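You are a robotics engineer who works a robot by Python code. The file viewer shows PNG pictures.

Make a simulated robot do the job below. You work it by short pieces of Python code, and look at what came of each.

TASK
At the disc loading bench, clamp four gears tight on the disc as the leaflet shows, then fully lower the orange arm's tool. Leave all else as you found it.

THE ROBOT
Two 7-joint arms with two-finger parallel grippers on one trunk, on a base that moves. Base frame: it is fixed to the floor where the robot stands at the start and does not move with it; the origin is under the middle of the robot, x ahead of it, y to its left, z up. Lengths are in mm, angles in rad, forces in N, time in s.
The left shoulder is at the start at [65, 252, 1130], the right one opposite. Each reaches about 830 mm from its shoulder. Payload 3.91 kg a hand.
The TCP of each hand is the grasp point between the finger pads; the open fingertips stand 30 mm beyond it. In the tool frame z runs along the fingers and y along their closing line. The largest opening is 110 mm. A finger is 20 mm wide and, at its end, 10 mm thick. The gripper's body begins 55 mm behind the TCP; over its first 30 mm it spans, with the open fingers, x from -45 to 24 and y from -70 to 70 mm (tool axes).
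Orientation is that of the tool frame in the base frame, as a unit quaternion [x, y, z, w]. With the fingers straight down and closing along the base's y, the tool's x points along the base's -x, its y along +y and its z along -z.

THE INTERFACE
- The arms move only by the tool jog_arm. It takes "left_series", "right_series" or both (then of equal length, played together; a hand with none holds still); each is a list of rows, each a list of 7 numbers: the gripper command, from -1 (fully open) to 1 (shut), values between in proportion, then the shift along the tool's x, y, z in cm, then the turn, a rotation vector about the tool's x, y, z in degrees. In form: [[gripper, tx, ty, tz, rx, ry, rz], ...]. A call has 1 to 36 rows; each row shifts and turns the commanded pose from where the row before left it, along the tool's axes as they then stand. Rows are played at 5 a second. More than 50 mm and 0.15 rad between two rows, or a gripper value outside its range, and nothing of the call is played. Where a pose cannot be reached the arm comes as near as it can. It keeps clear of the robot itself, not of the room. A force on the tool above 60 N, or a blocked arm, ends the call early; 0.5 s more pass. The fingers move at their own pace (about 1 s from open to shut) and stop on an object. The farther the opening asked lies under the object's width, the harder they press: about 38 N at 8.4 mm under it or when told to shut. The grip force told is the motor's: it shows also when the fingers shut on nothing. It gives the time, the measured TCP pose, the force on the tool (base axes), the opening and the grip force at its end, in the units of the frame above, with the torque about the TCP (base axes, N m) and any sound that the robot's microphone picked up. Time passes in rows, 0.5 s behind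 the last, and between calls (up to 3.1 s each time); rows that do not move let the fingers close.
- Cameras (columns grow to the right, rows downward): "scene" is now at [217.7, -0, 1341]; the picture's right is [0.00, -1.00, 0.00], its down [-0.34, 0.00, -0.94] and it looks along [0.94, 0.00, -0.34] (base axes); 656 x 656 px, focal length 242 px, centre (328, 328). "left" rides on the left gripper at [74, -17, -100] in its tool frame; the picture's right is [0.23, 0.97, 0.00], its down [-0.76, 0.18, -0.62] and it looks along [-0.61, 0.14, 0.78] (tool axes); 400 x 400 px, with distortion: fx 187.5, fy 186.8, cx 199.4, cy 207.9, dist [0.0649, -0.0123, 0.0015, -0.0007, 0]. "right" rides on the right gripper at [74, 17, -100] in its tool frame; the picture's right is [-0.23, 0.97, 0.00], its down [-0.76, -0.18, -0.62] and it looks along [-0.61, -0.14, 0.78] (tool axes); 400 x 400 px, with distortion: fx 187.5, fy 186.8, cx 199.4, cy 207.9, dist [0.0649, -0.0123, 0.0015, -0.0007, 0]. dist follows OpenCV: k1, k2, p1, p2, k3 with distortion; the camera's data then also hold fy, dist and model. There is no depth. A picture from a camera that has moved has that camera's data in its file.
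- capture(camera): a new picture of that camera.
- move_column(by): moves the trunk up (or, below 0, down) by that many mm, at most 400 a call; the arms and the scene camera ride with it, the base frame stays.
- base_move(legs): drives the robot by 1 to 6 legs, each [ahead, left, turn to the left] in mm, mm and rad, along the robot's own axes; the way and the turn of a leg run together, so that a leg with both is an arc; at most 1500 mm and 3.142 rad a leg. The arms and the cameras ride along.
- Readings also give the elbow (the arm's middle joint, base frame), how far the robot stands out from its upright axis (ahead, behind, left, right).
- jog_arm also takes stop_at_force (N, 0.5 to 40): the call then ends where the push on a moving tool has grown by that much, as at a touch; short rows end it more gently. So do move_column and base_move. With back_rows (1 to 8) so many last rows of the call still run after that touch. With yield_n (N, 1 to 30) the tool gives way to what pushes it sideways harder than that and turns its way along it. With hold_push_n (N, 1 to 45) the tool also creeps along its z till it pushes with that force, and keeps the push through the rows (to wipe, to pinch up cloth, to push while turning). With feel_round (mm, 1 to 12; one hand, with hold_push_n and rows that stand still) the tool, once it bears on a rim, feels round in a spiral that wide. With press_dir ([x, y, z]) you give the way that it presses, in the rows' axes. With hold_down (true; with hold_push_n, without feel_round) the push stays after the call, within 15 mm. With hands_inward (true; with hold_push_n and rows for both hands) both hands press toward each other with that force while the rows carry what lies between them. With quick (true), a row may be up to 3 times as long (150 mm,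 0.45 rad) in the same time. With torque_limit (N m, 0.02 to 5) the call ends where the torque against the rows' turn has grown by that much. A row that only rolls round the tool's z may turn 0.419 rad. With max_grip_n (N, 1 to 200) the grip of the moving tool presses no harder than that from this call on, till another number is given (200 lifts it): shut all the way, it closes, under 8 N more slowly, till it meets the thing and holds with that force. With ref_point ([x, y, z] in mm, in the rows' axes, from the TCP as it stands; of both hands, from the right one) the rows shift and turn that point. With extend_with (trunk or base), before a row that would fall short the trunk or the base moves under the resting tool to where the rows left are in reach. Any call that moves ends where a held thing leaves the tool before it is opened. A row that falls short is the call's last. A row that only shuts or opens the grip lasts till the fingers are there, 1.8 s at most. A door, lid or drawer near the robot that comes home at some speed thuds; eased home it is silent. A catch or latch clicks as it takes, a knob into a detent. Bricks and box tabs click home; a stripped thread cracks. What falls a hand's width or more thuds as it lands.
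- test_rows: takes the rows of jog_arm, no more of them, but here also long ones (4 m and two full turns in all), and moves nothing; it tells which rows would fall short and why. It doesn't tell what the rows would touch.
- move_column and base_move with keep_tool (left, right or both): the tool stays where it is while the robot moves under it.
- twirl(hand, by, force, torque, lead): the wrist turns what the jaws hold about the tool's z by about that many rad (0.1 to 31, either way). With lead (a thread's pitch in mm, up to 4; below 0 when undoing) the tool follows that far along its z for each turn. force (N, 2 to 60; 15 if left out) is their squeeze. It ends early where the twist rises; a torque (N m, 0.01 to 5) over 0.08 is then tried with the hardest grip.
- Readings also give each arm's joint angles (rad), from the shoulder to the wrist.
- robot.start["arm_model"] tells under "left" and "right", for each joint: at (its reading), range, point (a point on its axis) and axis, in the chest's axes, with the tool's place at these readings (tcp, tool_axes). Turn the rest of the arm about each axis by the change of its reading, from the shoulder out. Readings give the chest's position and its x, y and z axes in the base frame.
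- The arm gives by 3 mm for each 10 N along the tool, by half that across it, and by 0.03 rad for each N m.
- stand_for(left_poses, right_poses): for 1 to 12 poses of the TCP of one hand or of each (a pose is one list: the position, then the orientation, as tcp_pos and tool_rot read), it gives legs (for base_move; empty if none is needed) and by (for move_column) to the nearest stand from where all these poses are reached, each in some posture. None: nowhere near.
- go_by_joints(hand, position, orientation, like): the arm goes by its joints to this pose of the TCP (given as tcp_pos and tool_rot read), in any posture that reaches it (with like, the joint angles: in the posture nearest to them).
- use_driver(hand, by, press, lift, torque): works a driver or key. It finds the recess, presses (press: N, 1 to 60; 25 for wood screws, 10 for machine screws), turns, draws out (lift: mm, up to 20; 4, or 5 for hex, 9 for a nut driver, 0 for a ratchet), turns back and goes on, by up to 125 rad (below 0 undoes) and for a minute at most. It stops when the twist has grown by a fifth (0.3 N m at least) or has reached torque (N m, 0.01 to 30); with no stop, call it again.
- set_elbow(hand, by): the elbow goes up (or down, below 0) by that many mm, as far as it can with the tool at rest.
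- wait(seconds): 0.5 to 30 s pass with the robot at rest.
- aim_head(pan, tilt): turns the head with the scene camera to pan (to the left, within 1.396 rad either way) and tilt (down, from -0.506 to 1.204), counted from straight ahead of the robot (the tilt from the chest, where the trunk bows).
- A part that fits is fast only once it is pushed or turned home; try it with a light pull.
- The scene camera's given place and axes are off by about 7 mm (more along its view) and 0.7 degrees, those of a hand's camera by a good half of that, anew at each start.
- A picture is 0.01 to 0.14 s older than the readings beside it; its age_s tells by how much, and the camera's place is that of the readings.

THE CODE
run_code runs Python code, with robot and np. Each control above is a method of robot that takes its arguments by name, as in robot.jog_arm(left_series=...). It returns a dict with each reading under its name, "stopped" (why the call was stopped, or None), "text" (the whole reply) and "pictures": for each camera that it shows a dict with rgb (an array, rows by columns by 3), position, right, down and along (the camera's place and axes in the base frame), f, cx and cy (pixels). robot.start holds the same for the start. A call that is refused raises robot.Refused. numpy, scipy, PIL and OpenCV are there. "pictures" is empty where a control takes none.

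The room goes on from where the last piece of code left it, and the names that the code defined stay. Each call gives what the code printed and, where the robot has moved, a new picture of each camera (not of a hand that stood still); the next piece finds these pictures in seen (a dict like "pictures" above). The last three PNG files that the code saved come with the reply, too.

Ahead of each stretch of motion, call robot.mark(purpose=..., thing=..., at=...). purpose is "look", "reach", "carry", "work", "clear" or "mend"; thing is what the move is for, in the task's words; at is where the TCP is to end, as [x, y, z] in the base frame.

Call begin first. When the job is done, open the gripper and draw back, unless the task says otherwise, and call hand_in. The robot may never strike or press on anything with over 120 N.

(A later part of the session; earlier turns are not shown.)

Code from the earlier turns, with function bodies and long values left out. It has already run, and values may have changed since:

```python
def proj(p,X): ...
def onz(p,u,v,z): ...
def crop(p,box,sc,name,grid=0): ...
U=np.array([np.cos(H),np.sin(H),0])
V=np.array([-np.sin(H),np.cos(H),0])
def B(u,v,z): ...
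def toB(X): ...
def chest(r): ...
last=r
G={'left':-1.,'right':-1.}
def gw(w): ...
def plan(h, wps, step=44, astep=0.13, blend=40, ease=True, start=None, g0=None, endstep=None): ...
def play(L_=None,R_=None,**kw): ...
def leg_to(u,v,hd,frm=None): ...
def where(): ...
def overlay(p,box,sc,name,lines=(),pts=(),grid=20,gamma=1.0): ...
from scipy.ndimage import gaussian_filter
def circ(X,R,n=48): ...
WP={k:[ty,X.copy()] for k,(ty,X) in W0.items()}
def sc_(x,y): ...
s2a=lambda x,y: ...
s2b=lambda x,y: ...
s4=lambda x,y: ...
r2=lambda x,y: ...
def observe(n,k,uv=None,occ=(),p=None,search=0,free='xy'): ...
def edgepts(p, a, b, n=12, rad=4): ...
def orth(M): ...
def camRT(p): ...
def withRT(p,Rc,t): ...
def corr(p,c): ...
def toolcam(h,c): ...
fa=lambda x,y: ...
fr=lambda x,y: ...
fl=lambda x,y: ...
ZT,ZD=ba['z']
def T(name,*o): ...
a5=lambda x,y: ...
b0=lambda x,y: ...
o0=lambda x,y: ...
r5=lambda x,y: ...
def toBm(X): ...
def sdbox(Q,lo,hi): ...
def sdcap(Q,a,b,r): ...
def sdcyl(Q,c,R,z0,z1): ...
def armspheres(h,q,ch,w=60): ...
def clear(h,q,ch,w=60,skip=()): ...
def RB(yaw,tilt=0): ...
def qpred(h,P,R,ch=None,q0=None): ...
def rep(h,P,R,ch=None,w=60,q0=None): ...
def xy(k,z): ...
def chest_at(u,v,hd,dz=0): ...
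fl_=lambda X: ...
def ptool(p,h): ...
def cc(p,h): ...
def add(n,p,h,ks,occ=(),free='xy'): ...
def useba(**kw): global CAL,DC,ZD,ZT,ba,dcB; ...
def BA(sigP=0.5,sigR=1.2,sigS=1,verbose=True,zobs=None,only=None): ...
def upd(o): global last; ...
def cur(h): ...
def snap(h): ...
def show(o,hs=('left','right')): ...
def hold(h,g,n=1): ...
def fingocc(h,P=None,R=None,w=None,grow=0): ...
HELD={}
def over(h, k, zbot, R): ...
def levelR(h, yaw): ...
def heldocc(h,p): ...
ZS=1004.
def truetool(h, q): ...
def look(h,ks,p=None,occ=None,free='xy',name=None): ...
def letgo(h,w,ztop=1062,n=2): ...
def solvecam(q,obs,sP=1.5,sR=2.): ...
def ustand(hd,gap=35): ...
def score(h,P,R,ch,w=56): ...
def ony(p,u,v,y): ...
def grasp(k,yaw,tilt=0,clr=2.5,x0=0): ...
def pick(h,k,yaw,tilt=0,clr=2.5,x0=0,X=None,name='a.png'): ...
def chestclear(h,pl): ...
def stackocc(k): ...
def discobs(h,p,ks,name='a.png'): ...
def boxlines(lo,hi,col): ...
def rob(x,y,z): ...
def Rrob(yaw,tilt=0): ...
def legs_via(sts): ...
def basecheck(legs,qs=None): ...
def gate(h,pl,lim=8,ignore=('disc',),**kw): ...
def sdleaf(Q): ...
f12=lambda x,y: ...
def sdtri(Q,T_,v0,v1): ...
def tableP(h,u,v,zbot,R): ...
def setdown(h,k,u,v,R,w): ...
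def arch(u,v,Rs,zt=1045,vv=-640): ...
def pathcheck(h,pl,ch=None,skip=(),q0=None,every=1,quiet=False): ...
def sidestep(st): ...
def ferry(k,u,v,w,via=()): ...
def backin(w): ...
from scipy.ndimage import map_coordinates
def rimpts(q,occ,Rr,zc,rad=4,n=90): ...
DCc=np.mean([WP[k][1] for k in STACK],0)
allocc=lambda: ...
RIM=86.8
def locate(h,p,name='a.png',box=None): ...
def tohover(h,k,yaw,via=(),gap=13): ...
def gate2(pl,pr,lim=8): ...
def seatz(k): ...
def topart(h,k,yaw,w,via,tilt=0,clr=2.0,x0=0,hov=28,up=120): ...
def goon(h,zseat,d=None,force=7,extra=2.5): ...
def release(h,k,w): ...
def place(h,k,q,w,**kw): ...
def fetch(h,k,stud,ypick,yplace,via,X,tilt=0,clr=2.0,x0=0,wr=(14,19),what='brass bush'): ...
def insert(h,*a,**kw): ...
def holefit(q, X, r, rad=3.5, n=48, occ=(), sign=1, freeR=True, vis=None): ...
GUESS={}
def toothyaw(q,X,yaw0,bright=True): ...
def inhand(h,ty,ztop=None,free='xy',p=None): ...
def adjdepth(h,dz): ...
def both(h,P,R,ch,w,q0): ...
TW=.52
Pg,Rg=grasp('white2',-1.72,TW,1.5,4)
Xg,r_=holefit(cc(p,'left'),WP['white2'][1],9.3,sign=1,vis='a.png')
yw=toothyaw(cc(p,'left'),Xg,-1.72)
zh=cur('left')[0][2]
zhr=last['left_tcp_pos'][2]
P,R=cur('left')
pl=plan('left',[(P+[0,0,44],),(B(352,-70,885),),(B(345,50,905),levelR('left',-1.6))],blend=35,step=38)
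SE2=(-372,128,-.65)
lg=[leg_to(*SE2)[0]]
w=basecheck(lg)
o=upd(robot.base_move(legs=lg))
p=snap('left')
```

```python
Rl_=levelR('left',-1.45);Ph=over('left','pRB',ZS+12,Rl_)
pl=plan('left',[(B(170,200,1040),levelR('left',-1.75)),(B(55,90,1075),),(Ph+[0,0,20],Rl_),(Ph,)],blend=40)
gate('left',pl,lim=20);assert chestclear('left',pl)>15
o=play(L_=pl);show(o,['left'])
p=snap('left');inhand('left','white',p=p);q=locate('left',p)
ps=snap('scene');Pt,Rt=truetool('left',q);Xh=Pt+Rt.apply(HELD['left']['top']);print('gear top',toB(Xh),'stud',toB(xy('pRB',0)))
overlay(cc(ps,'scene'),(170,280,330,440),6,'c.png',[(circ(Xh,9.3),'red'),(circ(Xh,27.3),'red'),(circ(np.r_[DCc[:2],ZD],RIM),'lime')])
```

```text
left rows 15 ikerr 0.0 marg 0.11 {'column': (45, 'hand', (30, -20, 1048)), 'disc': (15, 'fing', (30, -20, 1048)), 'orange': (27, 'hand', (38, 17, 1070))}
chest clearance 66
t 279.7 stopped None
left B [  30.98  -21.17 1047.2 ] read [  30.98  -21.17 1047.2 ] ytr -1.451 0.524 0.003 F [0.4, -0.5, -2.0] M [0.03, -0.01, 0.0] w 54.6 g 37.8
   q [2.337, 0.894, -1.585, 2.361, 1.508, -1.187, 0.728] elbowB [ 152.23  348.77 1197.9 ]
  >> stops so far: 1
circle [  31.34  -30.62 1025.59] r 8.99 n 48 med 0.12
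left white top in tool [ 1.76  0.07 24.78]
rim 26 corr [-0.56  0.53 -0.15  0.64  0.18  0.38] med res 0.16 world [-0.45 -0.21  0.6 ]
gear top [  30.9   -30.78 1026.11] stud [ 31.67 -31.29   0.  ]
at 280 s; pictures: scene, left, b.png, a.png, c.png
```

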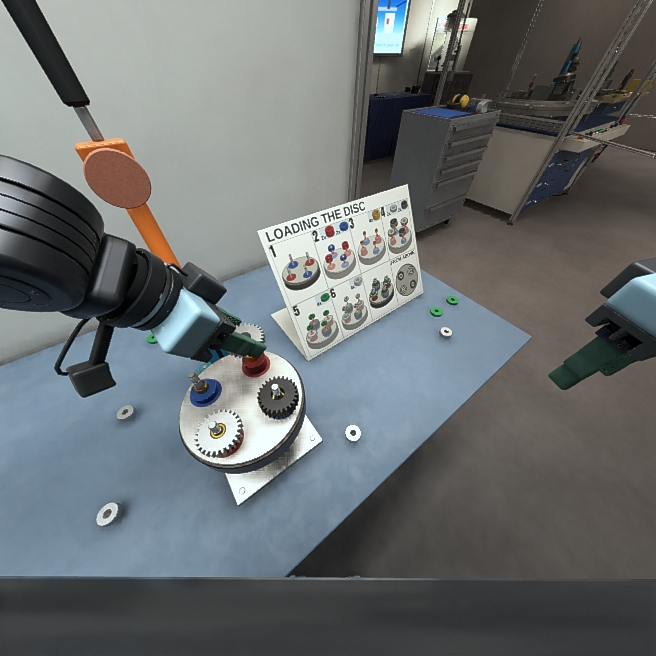

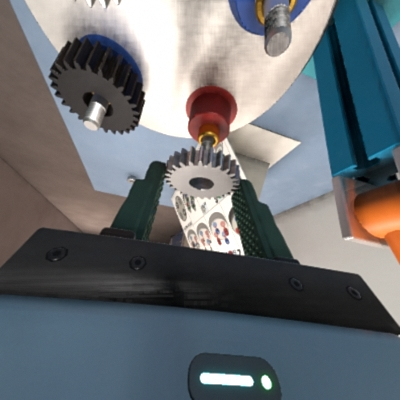

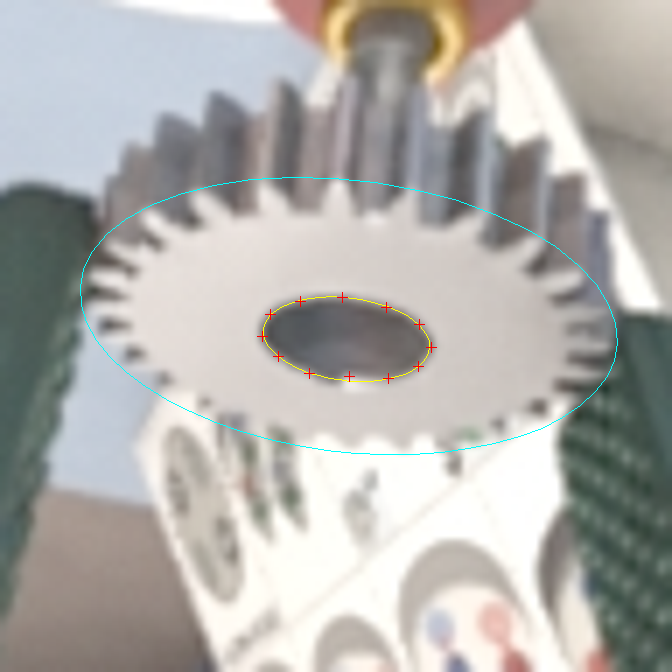

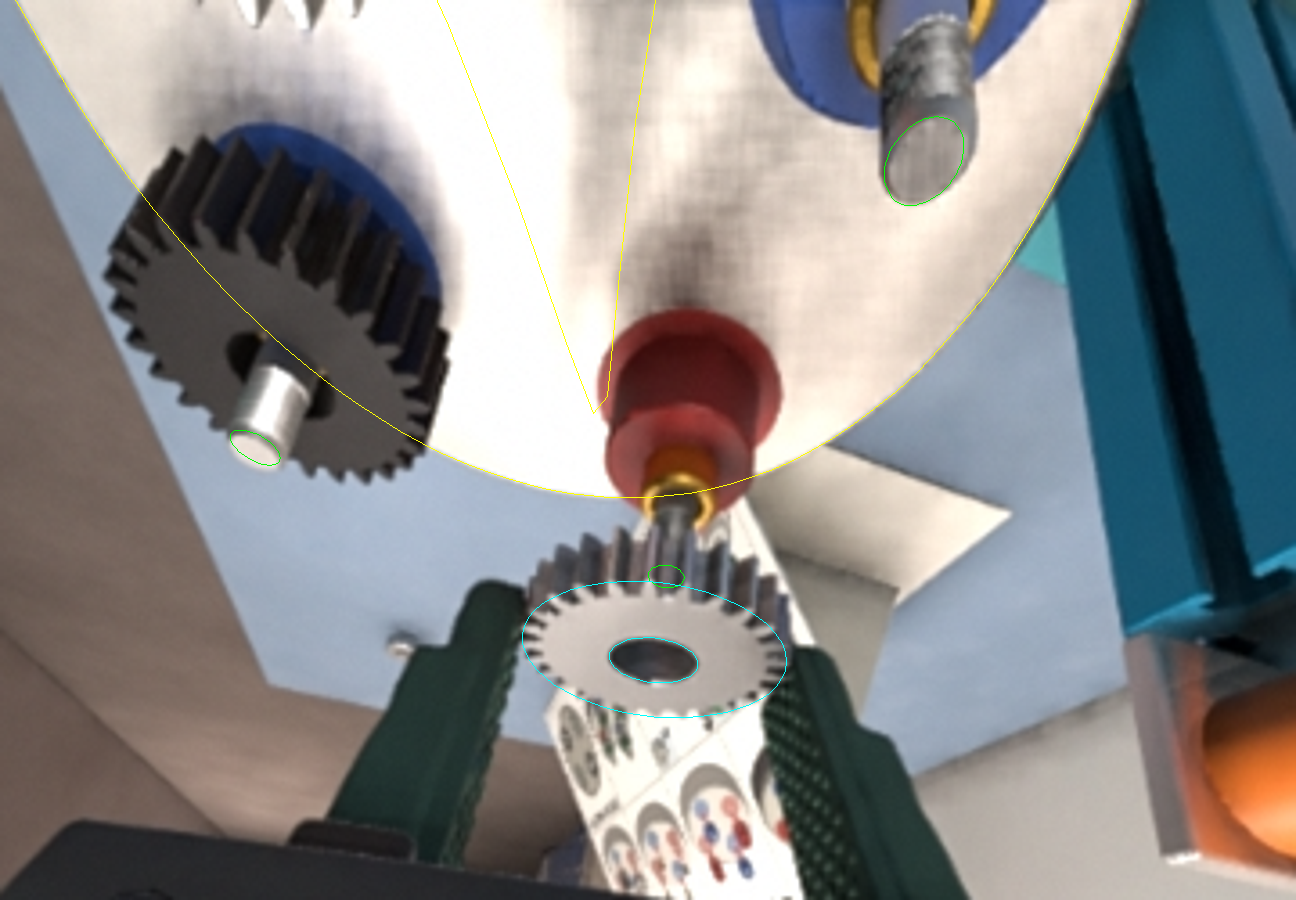

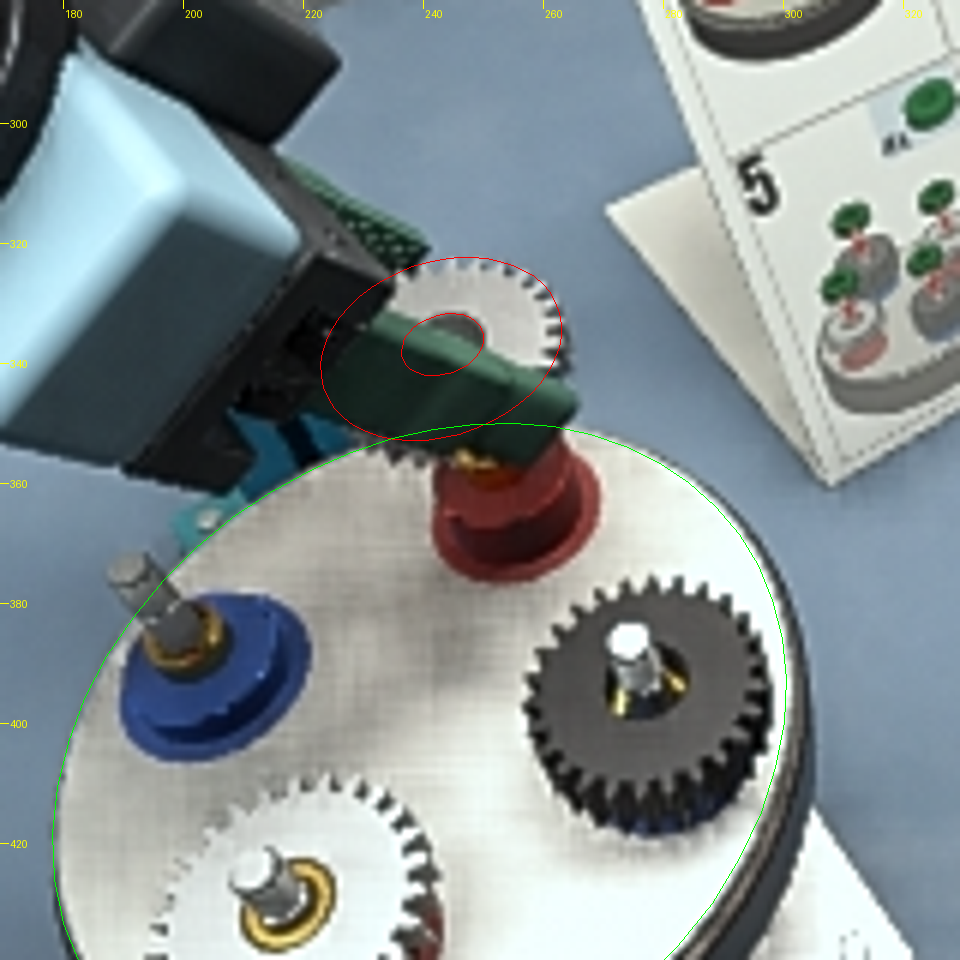

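```python
o,zb=insert('left','pRB',seatz('pRB'),q,force=6)
```

```text
shift [ 0.71 -0.47 -8.13] turn [-1.58 -1.79 -0.  ]
t 282.3 stopped stopped in row 9 (left hand): the force on the tool changed by as much as was asked; the commanded pose now lies on the row's line, as far along as the tool got
left B [  29.59  -21.67 1005.9 ] read [  29.59  -21.67 1005.9 ] ytr -1.450 0.525 0.005 F [0.6, 0.4, 0.8] M [-0.06, 0.02, 0.02] w 54.6 g 37.9
   q [2.255, 0.895, -1.651, 2.384, 1.365, -1.136, 0.761] elbowB [ 154.91  349.78 1176.2 ]
  >> stops so far: 1
  >> stopped in row 9 (left hand): the force on the tool changed by as much as was asked; the commanded pose now lies on the row's line, as far along as the tool got
bottom at [ 31.14 -32.45 973.57] seat 972.021499940974
at 282 s; pictures: scene, left
```

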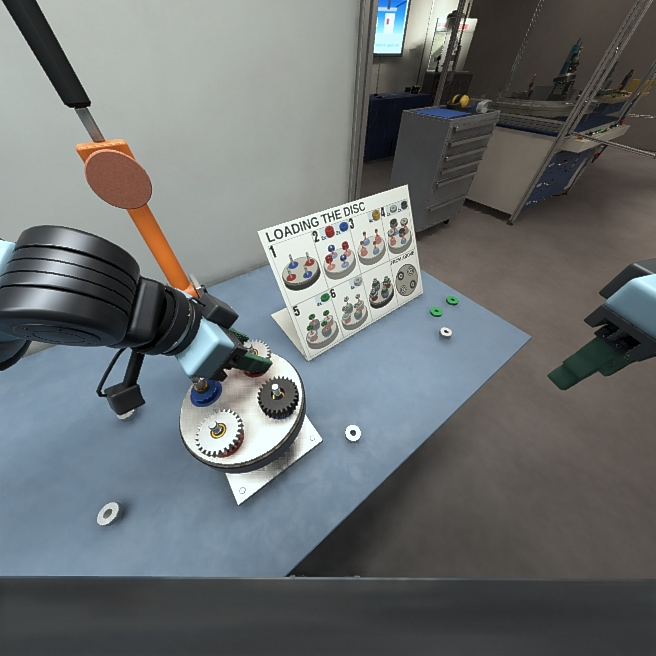

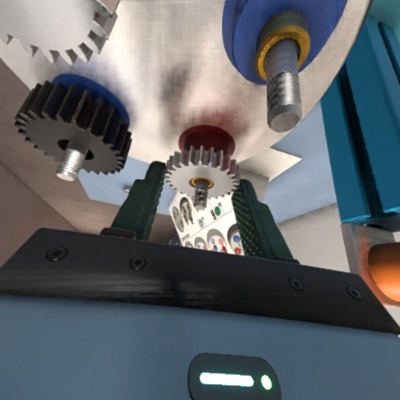

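```python
release('left','pRB',66)
P,R=cur('left');Pg,Rg=grasp('black2',-1.65,.22,3,2)
pl=plan('left',[(np.r_[P[:2],1064],),(B(55,95,1075),RB(-1.75,.45),gw(72)),(B(180,200,1020),RB(-1.7,.3)),(B(312,110,910),Rg),(Pg+[0,0,62]+10*V,),(Pg+[0,0,38],)],blend=40)
gate('left',pl,lim=18);assert chestclear('left',pl)>15
robot.mark(purpose='reach',thing='far black gear',at=fl_(Pg))
o=play(L_=pl);show(o,['left']);print(clear('left',last['left_joint angles'],chest(last),72))
p=snap('left');Xg,r_=holefit(cc(p,'left'),WP['black2'][1],9.3,rad=5,sign=1,vis='a.png');print(toB(WP['black2'][1]))
yw=toothyaw(cc(p,'left'),Xg,-1.65,bright=False),toothyaw(cc(p,'left'),Xg,-1.65)
```

```text
left rows 18 ikerr 0.0 marg 0.12 {'column': (33, 'fing', (47, 60, 1071)), 'orange': (27, 'hand', (38, 17, 1067)), 'disc': (-8, 'fing', (29, -21, 1025))}
chest clearance 65
t 286.8 stopped None
left B [309.62 -16.45 875.5 ] read [309.62 -16.45 875.5 ] ytr -1.657 0.220 0.000 F [0.1, -1.1, -0.2] M [-0.01, 0.01, 0.0] w 72.0 g 0.0
   q [1.977, 0.717, -1.693, 1.22, 1.696, -1.208, -0.538] elbowB [ 160.35  286.76 1110.8 ]
  >> stops so far: 1
{'column': (38, 'fore'), 'orange': (37, 'fore')}
circle [306.09 -18.7  821.99] r 9.08 n 48 med 0.06
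[307.37 -18.29 821.99]
teeth 25 yaw -1.532
teeth 25 yaw -1.659
at 287 s; pictures: scene, left, a.png
```

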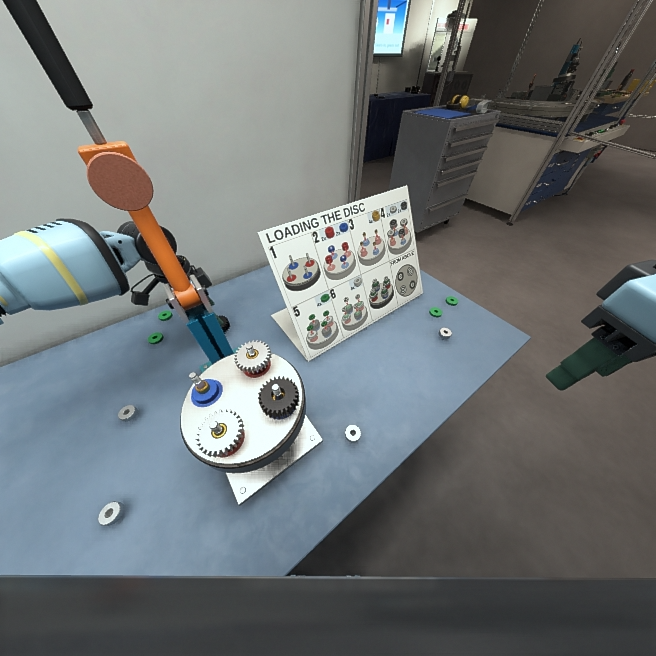

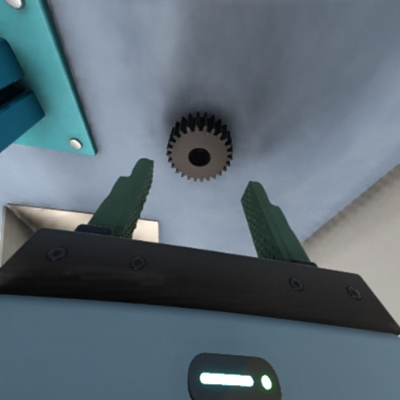

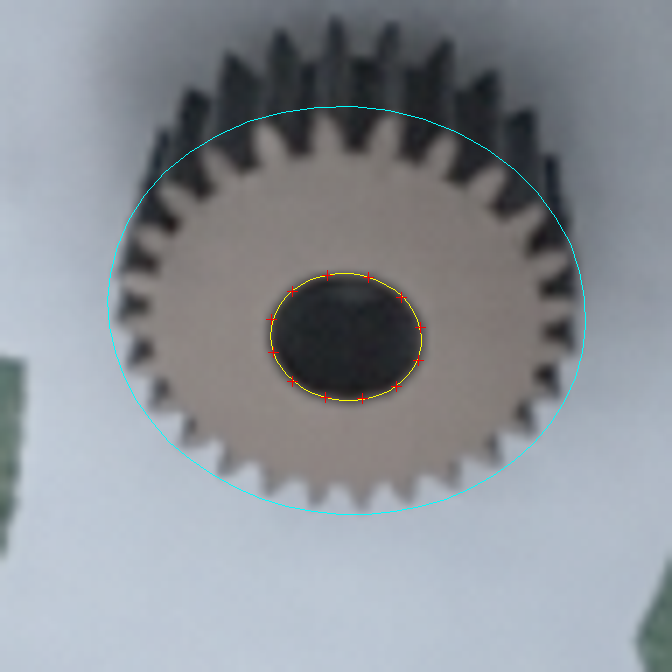

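```python
q_=cc(p,'left');a=np.linspace(0,2*np.pi,560,endpoint=False);g=q_['rgb'].astype(float).mean(2)
uv=proj(q_,Xg+25*(np.cos(a)[:,None]*U+np.sin(a)[:,None]*V));pr_=map_coordinates(g,uv[:,::-1].T,order=1);pr_-=gaussian_filter(pr_,15,mode='wrap')
F=(pr_*(np.cos(a-np.pi/2)>.1)*np.exp(-26j*a)).sum();pitch=2*np.pi/26;yw=-np.angle(F)/26+pitch/2-np.pi/2;yw+=np.round((-1.65-yw)/pitch)*pitch;print(yw)
GUESS['guess']=Xg.copy();zh=cur('left')[0][2];zhr=last['left_tcp_pos'][2]
o=pick('left','black2',yw,.22,3,2,Xg);print('hover z pic/read',zh,zhr)
assert 50<last['left_width']<57 and not o['stopped']
P,R=cur('left');Rl_=levelR('left',-1.5);Ph=over('left','pBB',ZS+12,Rl_)
pl=plan('left',[(P+[0,0,45],),(B(310,115,915),),(B(190,200,1040),levelR('left',-1.7)),(Ph+[0,0,22]+15*V,Rl_),(Ph,)],blend=40)
gate('left',pl,lim=18);assert chestclear('left',pl)>15
robot.mark(purpose='carry',thing='black gear to the rear blue stud',at=fl_(over('left','pBB',ZD+10,Rl_)))
o=play(L_=pl);show(o,['left'])
p=snap('left');inhand('left','black',p=p);q=locate('left',p)
```

```text
-1.5916000638238192
t 289.9 stopped None
left B [306.16 -13.91 832.4 ] read [306.26 -13.92 832.4 ] ytr -1.591 0.221 -0.003 F [0.2, 0.1, 0.3] M [0.06, -0.05, -0.02] w 55.0 g 37.9
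   q [1.941, 0.716, -1.744, 1.227, 1.679, -1.114, -0.464] elbowB [ 160.88  288.9  1096.8 ]
  >> stops so far: 1
circle [306.46 -17.97 821.99] r 9.09 n 48 med 0.08
left black top in tool [-2.37  0.04 13.6 ]
tcp [306.53 -12.67 834.73] aim [306.17 -14.97 836.21]
hover z pic/read 876.4603967138645 875.5
left rows 17 ikerr 0.0 marg 0.14 {'column': (37, 'fore', (306, -12, 853)), 'orange': (39, 'fore', (306, -3, 879)), 'disc': (13, 'fing', (31, 55, 1048))}
chest clearance 58
t 293.7 stopped None
left B [  29.46   53.09 1049.1 ] read [  29.46   53.09 1049.1 ] ytr -1.500 0.223 0.004 F [0.3, -0.2, -3.2] M [0.01, -0.03, 0.01] w 55.0 g 38.3
   q [2.402, 0.969, -1.574, 2.368, 1.799, -1.44, 0.557] elbowB [ 142.64  379.04 1204.9 ]
  >> stops so far: 1
circle [  30.97   47.8  1035.64] r 9.12 n 48 med 0.07
left black top in tool [-2.44  0.05 13.61]
rim 37 corr [-2.07  0.82  0.97  0.21  0.5   0.82] med res 0.11 world [-1.6  -1.82  0.11]
at 294 s; pictures: scene, left, b.png, a.png
```

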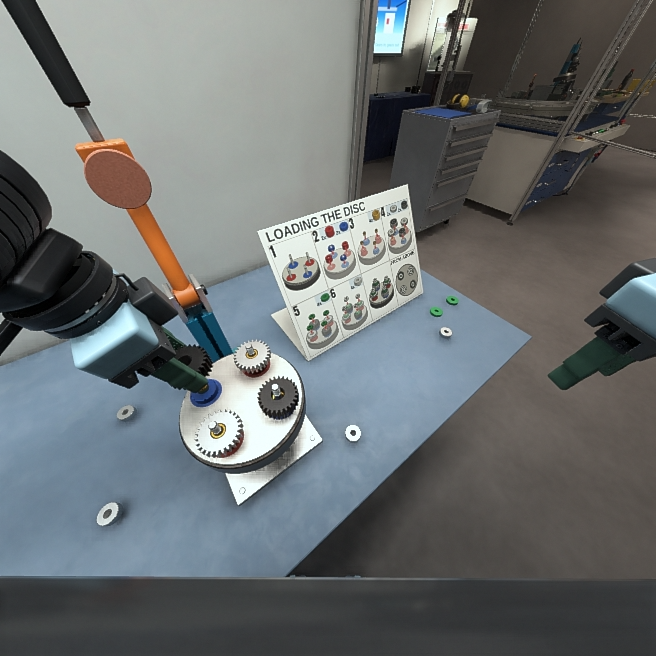

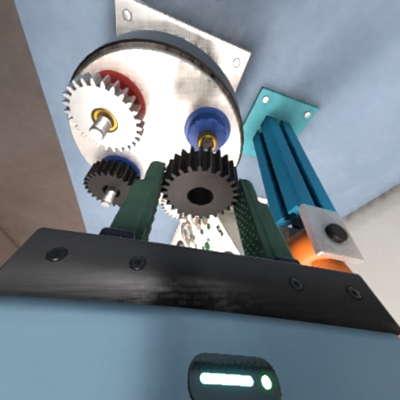

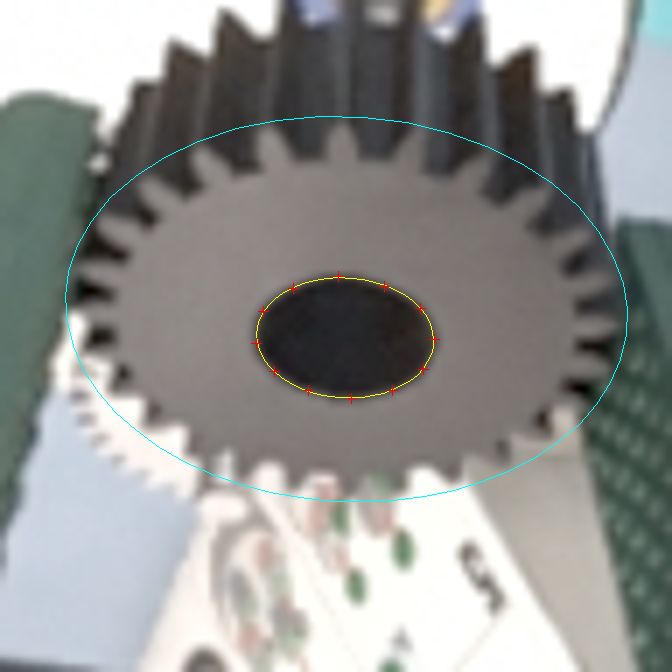

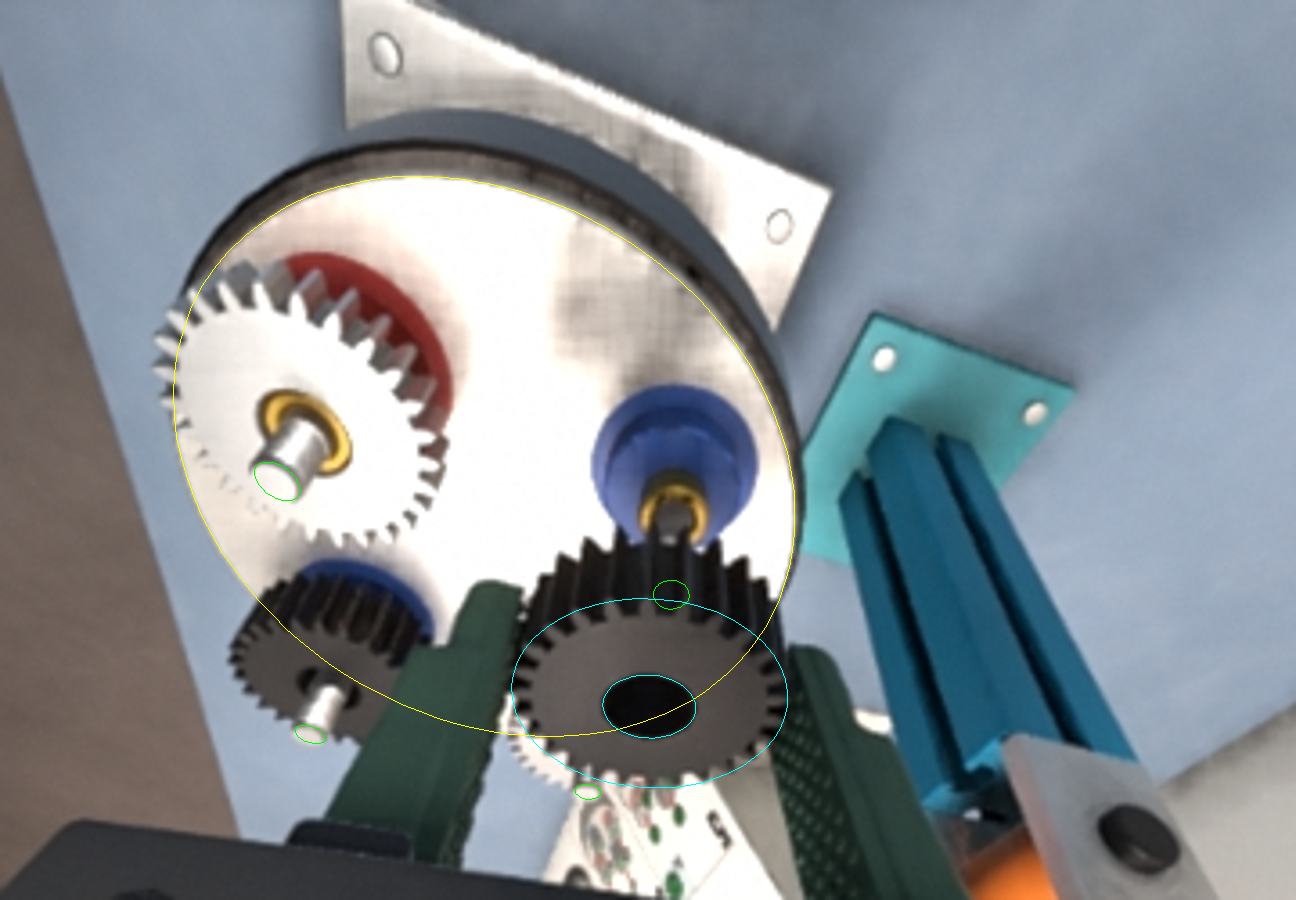

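```python
o,zb=insert('left','pBB',seatz('pBB'),q,force=6)
```

```text
shift [ 2.61  4.33 -7.73] turn [-1.11  3.33  0.  ]
t 296.4 stopped stopped in row 10 (left hand): the force on the tool changed by as much as was asked; the commanded pose now lies on the row's line, as far along as the tool got
left B [  31.53   58.75 1006.4 ] read [  31.53   58.75 1006.4 ] ytr -1.500 0.223 0.004 F [0.0, -0.5, -1.9] M [-0.01, -0.02, -0.02] w 55.0 g 38.4
   q [2.309, 1.0, -1.62, 2.414, 1.672, -1.393, 0.564] elbowB [ 144.7   382.57 1184.  ]
  >> stops so far: 1
  >> stopped in row 10 (left hand): the force on the tool changed by as much as was asked; the commanded pose now lies on the row's line, as far along as the tool got
bottom at [ 32.15  53.37 973.66] seat 961.8214999409739
at 296 s; pictures: scene, left
```

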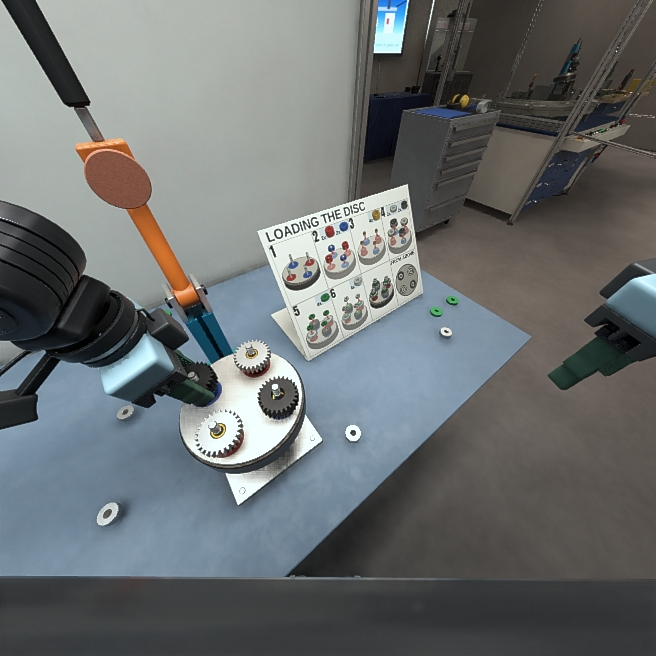

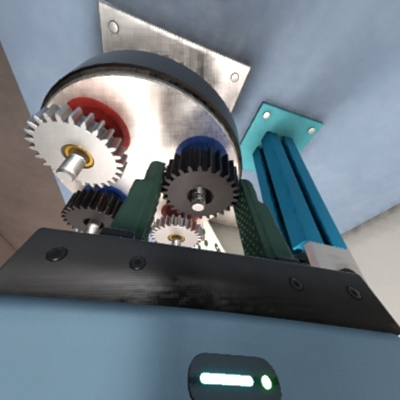

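```python
p=snap('left');q=locate('left',p);Pt,Rt=truetool('left',q);hd=HELD['left']
Xt=Pt+Rt.apply(hd['top']);Xb=Pt+Rt.apply(hd['top']+hd['axis']*20);print('top',toB(Xt),'bottom',toB(Xb),'stud',toB(xy('pBB',0)))
overlay(q,(165,160,235,225),14,'b.png',[(circ(Xt,9.2),'cyan'),(circ(xy('pBB',ZS),4),'lime'),(circ(xy('pBB',Xt[2]),5),'lime')],grid=0,gamma=.6)
# the bush as it stood, in the hover picture
ph=seen['left']
```

```text
rim 25 corr [-1.96  0.51  1.61 -0.18  0.05  0.22] med res 0.28 world [-1.43 -2.08 -0.53]
top [ 31.48  50.65 994.96] bottom [ 31.57  50.65 974.96] stud [32.04 50.35  0.  ]
at 296 s; pictures: a.png, b.png
```

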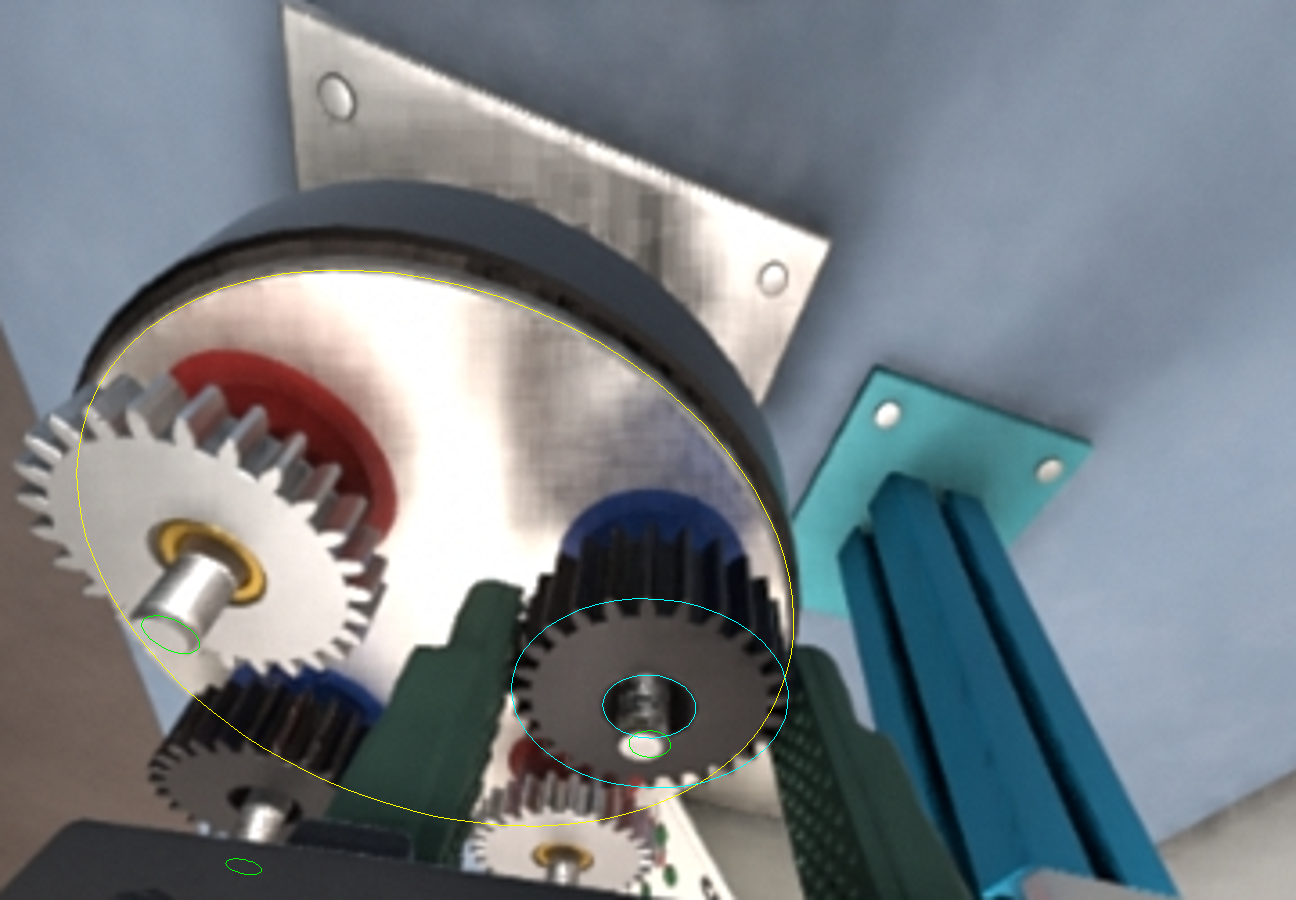

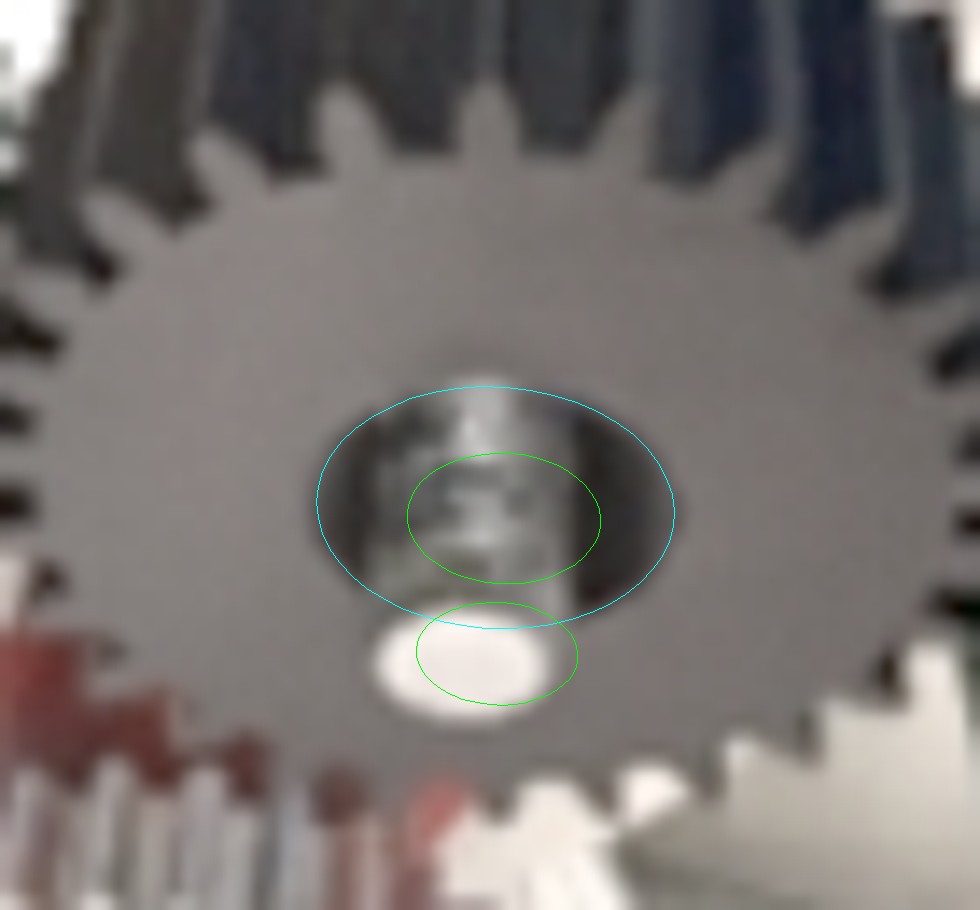

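```python
tip=(165+462/14-.5,160+664/14-.5)
for dz in(10.5,11.5,12.5): print(dz,toB(onz(q,*tip,Xt[2]+dz))-toB(Xt))
```

```text
10.5 [-1.32  0.16 10.5 ]
11.5 [-1.62  1.34 11.5 ]
12.5 [-1.93  2.53 12.5 ]
at 296 s; pictures: none, as the robot has not moved
```

```python
robot.mark(purpose='work',thing='black gear over its bush',at=fl_(cur('left')[0]-[0,0,11]))
o,zb=goon('left',seatz('pBB'),d=(-1.3*U+.1*V)[:2],force=6)
```

```text
t 297.5 stopped stopped in row 3 (left hand): the force on the tool changed by as much as was asked; the commanded pose now lies on the row's line, as far along as the tool got
left B [  32.37   58.09 1008.21] read [  31.84   56.78 1007.  ] ytr -1.501 0.222 0.004 F [-0.1, 0.5, -3.2] M [0.02, 0.01, -0.01] w 55.0 g 38.2
   q [2.306, 0.997, -1.616, 2.414, 1.672, -1.395, 0.569] elbowB [ 144.73  381.46 1182.2 ]
  >> stops so far: 1
  >> stopped in row 3 (left hand): the force on the tool changed by as much as was asked; the commanded pose now lies on the row's line, as far along as the tool got
d [-1.3 -0.1] bottom at [ 32.99  52.74 975.47] seat 961.8214999409739
at 298 s; pictures: scene
```

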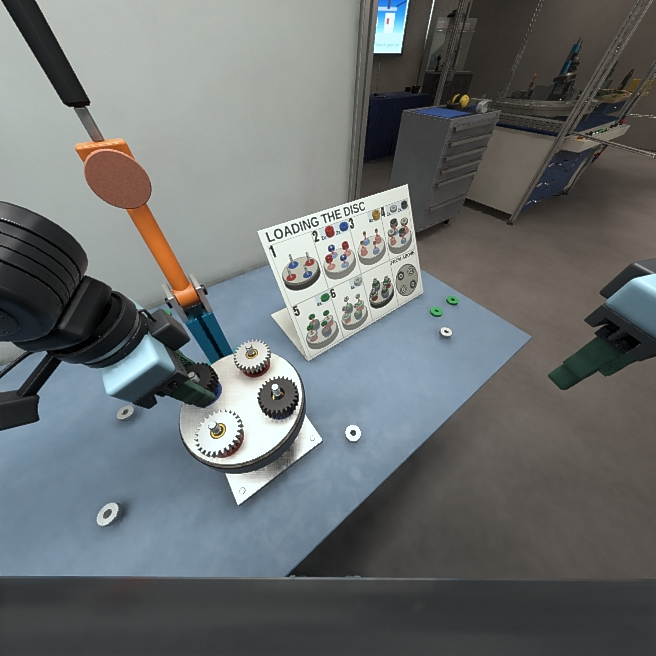

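```python
p=snap('left');P,R=ptool(p,'left');qq=cc(p,'left');Xt=P+R.apply(hd['top'])
overlay(qq,(165,160,235,225),14,'b.png',[(circ(Xt,9.2),'cyan'),(circ(Xt+[0,0,10.5],4),'lime'),(circ(Xt,5),'lime')],grid=0,gamma=.6)
ps=snap('scene');crop(ps,(170,350,250,420),12,'a.png')
Xs,_=holefit(qq,Xt+[0,0,10.5],4.1,sign=-1,rad=3);print(toB(Xs)-toB(Xt),toB(P))
```

```text
circle [  33.2    52.34 1005.06] r 4.08 n 48 med 0.04
[ 0.31  0.41 10.5 ] [  32.39   57.28 1007.3 ]
at 298 s; pictures: b.png, a.png
```

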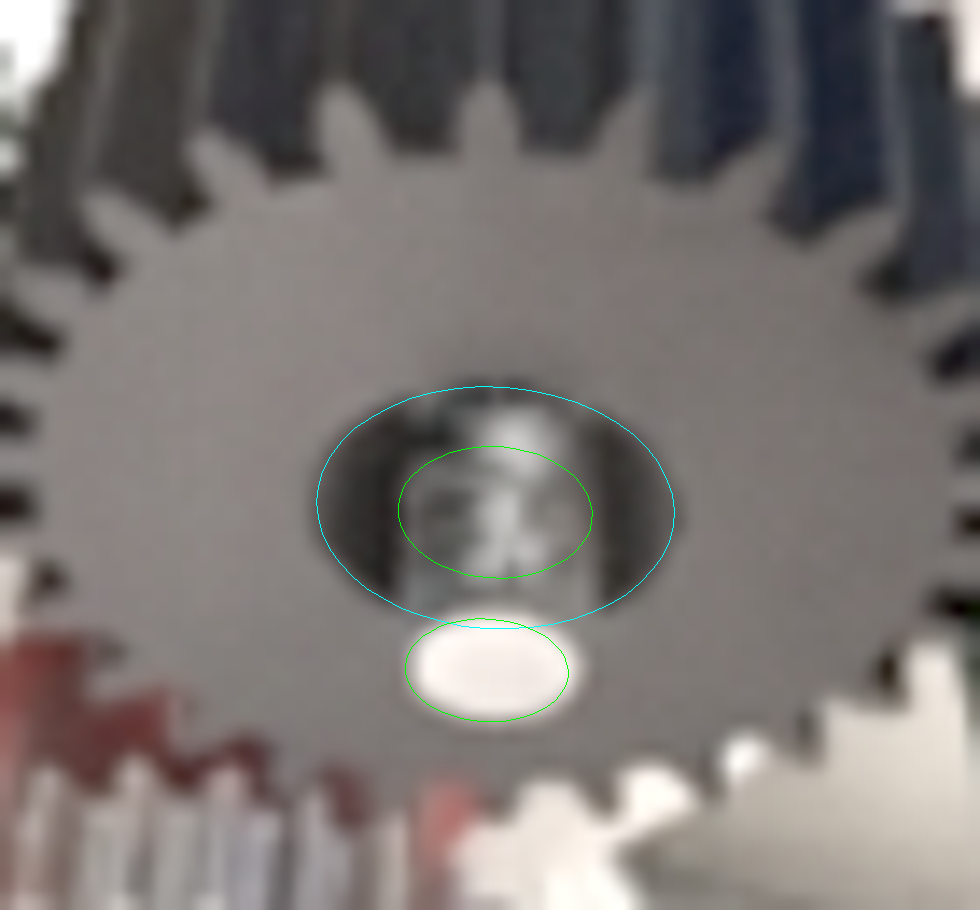

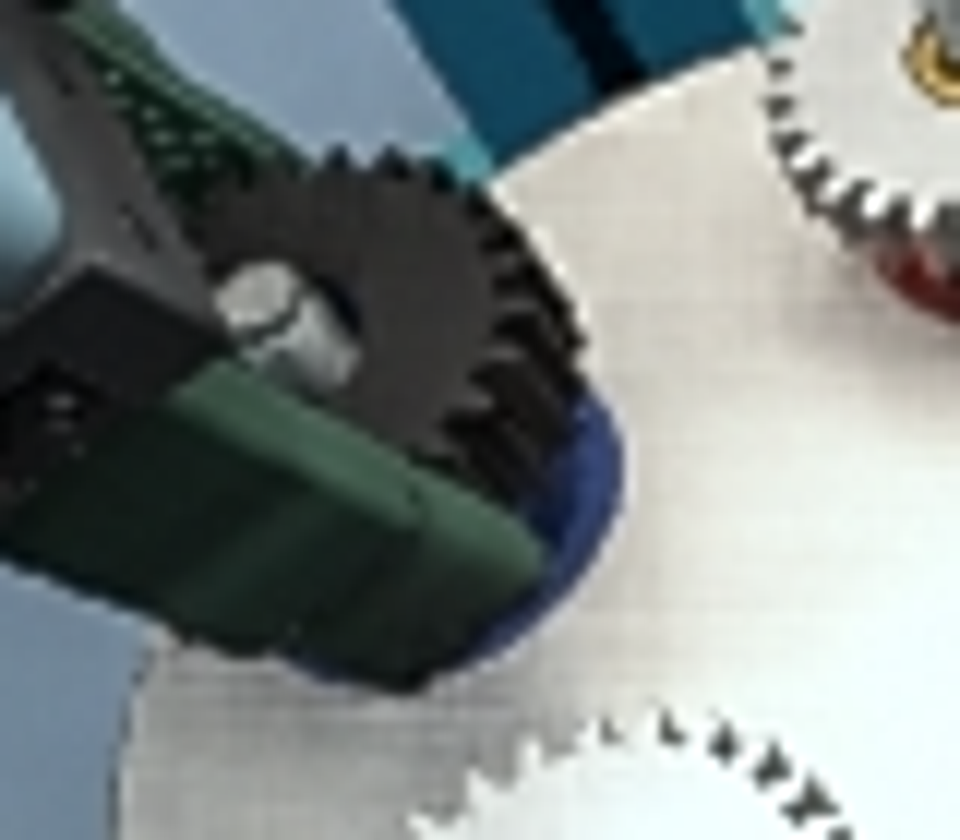

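```python
def feel(h,push=8,rad=2.5,n=5):
    P,R=cur(h);d=R.inv().apply([0,0,-1])
    o=upd(robot.jog_arm(**{h+'_series':[[G[h],0,0,0,0,0,0]]*n},hold_push_n=push,feel_round=rad,press_dir=fl_(d)));show(o,[h])
    P2_,R2_=cur(h);hd=HELD[h];bot=P2_+R2_.apply(hd['top']+hd['axis']*hd['h']);print('bottom at',toB(bot));return o,bot[2]
o,zb=feel('left')
```

```text
t 300.4 stopped stopped in row 5 (left hand): it sank and bears again, or is held from two sides; the commanded pose is now the measured one
left B [ 30.85  56.93 996.4 ] read [ 30.85  56.93 996.4 ] ytr -1.493 0.225 -0.000 F [0.2, -0.3, -3.6] M [-0.02, 0.01, 0.03] w 55.0 g 38.4
   q [2.276, 0.997, -1.627, 2.419, 1.634, -1.379, 0.578] elbowB [ 144.15  380.94 1177.5 ]
  >> the left tool went since the first touch: [0.3, -0.4, -9.0]
  >> stops so far: 1
  >> stopped in row 5 (left hand): it sank and bears again, or is held from two sides; the commanded pose is now the measured one
bottom at [ 31.39  51.46 963.68]
at 300 s; pictures: scene, left
```

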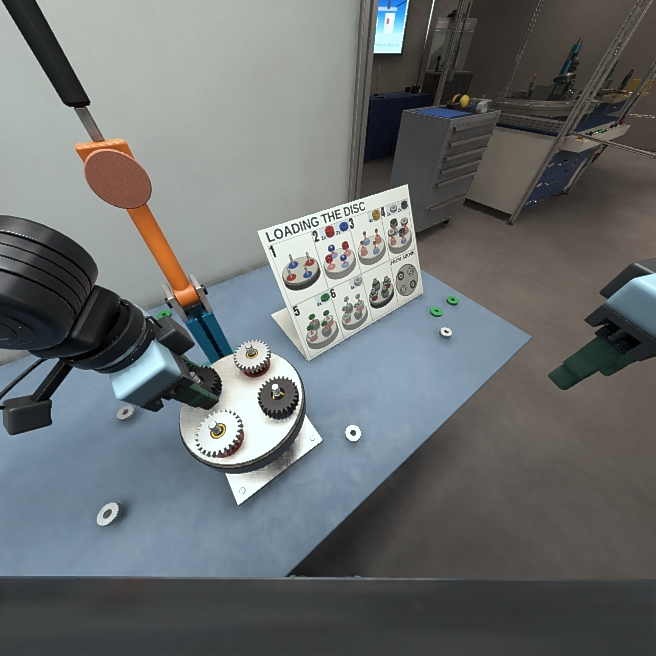

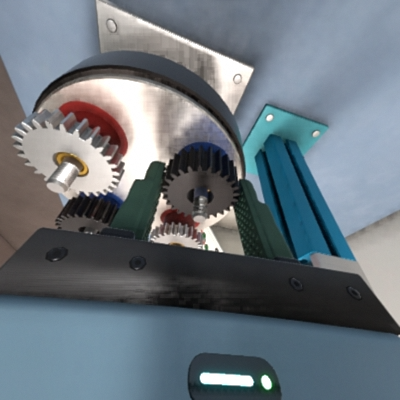

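```python
release('left','pBB',63)
P,R=cur('left');Pg,Rg=grasp('g2',-.35,0,1.3)
pl=plan('left',[(np.r_[P[:2],1060],),(B(170,190,1050),RB(-1.1,.1),gw(52)),(Pg+[0,0,100]-25*U+15*V,Rg),(Pg+[0,0,28],)],blend=40)
gate('left',pl,lim=18);assert chestclear('left',pl)>15
robot.mark(purpose='reach',thing='green washer at the far left',at=fl_(Pg))
o=play(L_=pl);show(o,['left']);fd=look('left',['g2','g1'],name='a.png')
crop(snap('scene'),(170,320,320,480),6,'b.png')
```

```text
left rows 16 ikerr 0.0 marg 0.11 {'column': (33, 'hand', (30, 56, 1015)), 'orange': (42, 'hand', (55, 80, 1058)), 'disc': (-20, 'fing', (30, 56, 1015)), 'wall': (60, 'hand', (363, 126, 861))}
chest clearance 66
t 304.7 stopped None
left B [366.99 122.94 861.3 ] read [366.99 122.94 861.3 ] ytr -0.354 0.002 -0.002 F [0.1, 0.2, -0.9] M [-0.01, 0.0, -0.03] w 51.7 g 0.2
   q [1.963, 0.883, -1.716, 1.15, 1.611, -1.361, 0.555] elbowB [ 157.06  343.28 1110.4 ]
  >> stops so far: 1
left g2 B [365.64 126.55 808.81] moved [1.72 0.33 0.  ] [17.3   5.7   6.5   8.61]
left g1 B [436.    87.16 808.81] moved [1.   0.24 0.  ] [17.3   5.7   6.5   7.62]
at 305 s; pictures: scene, left, a.png, b.png
```

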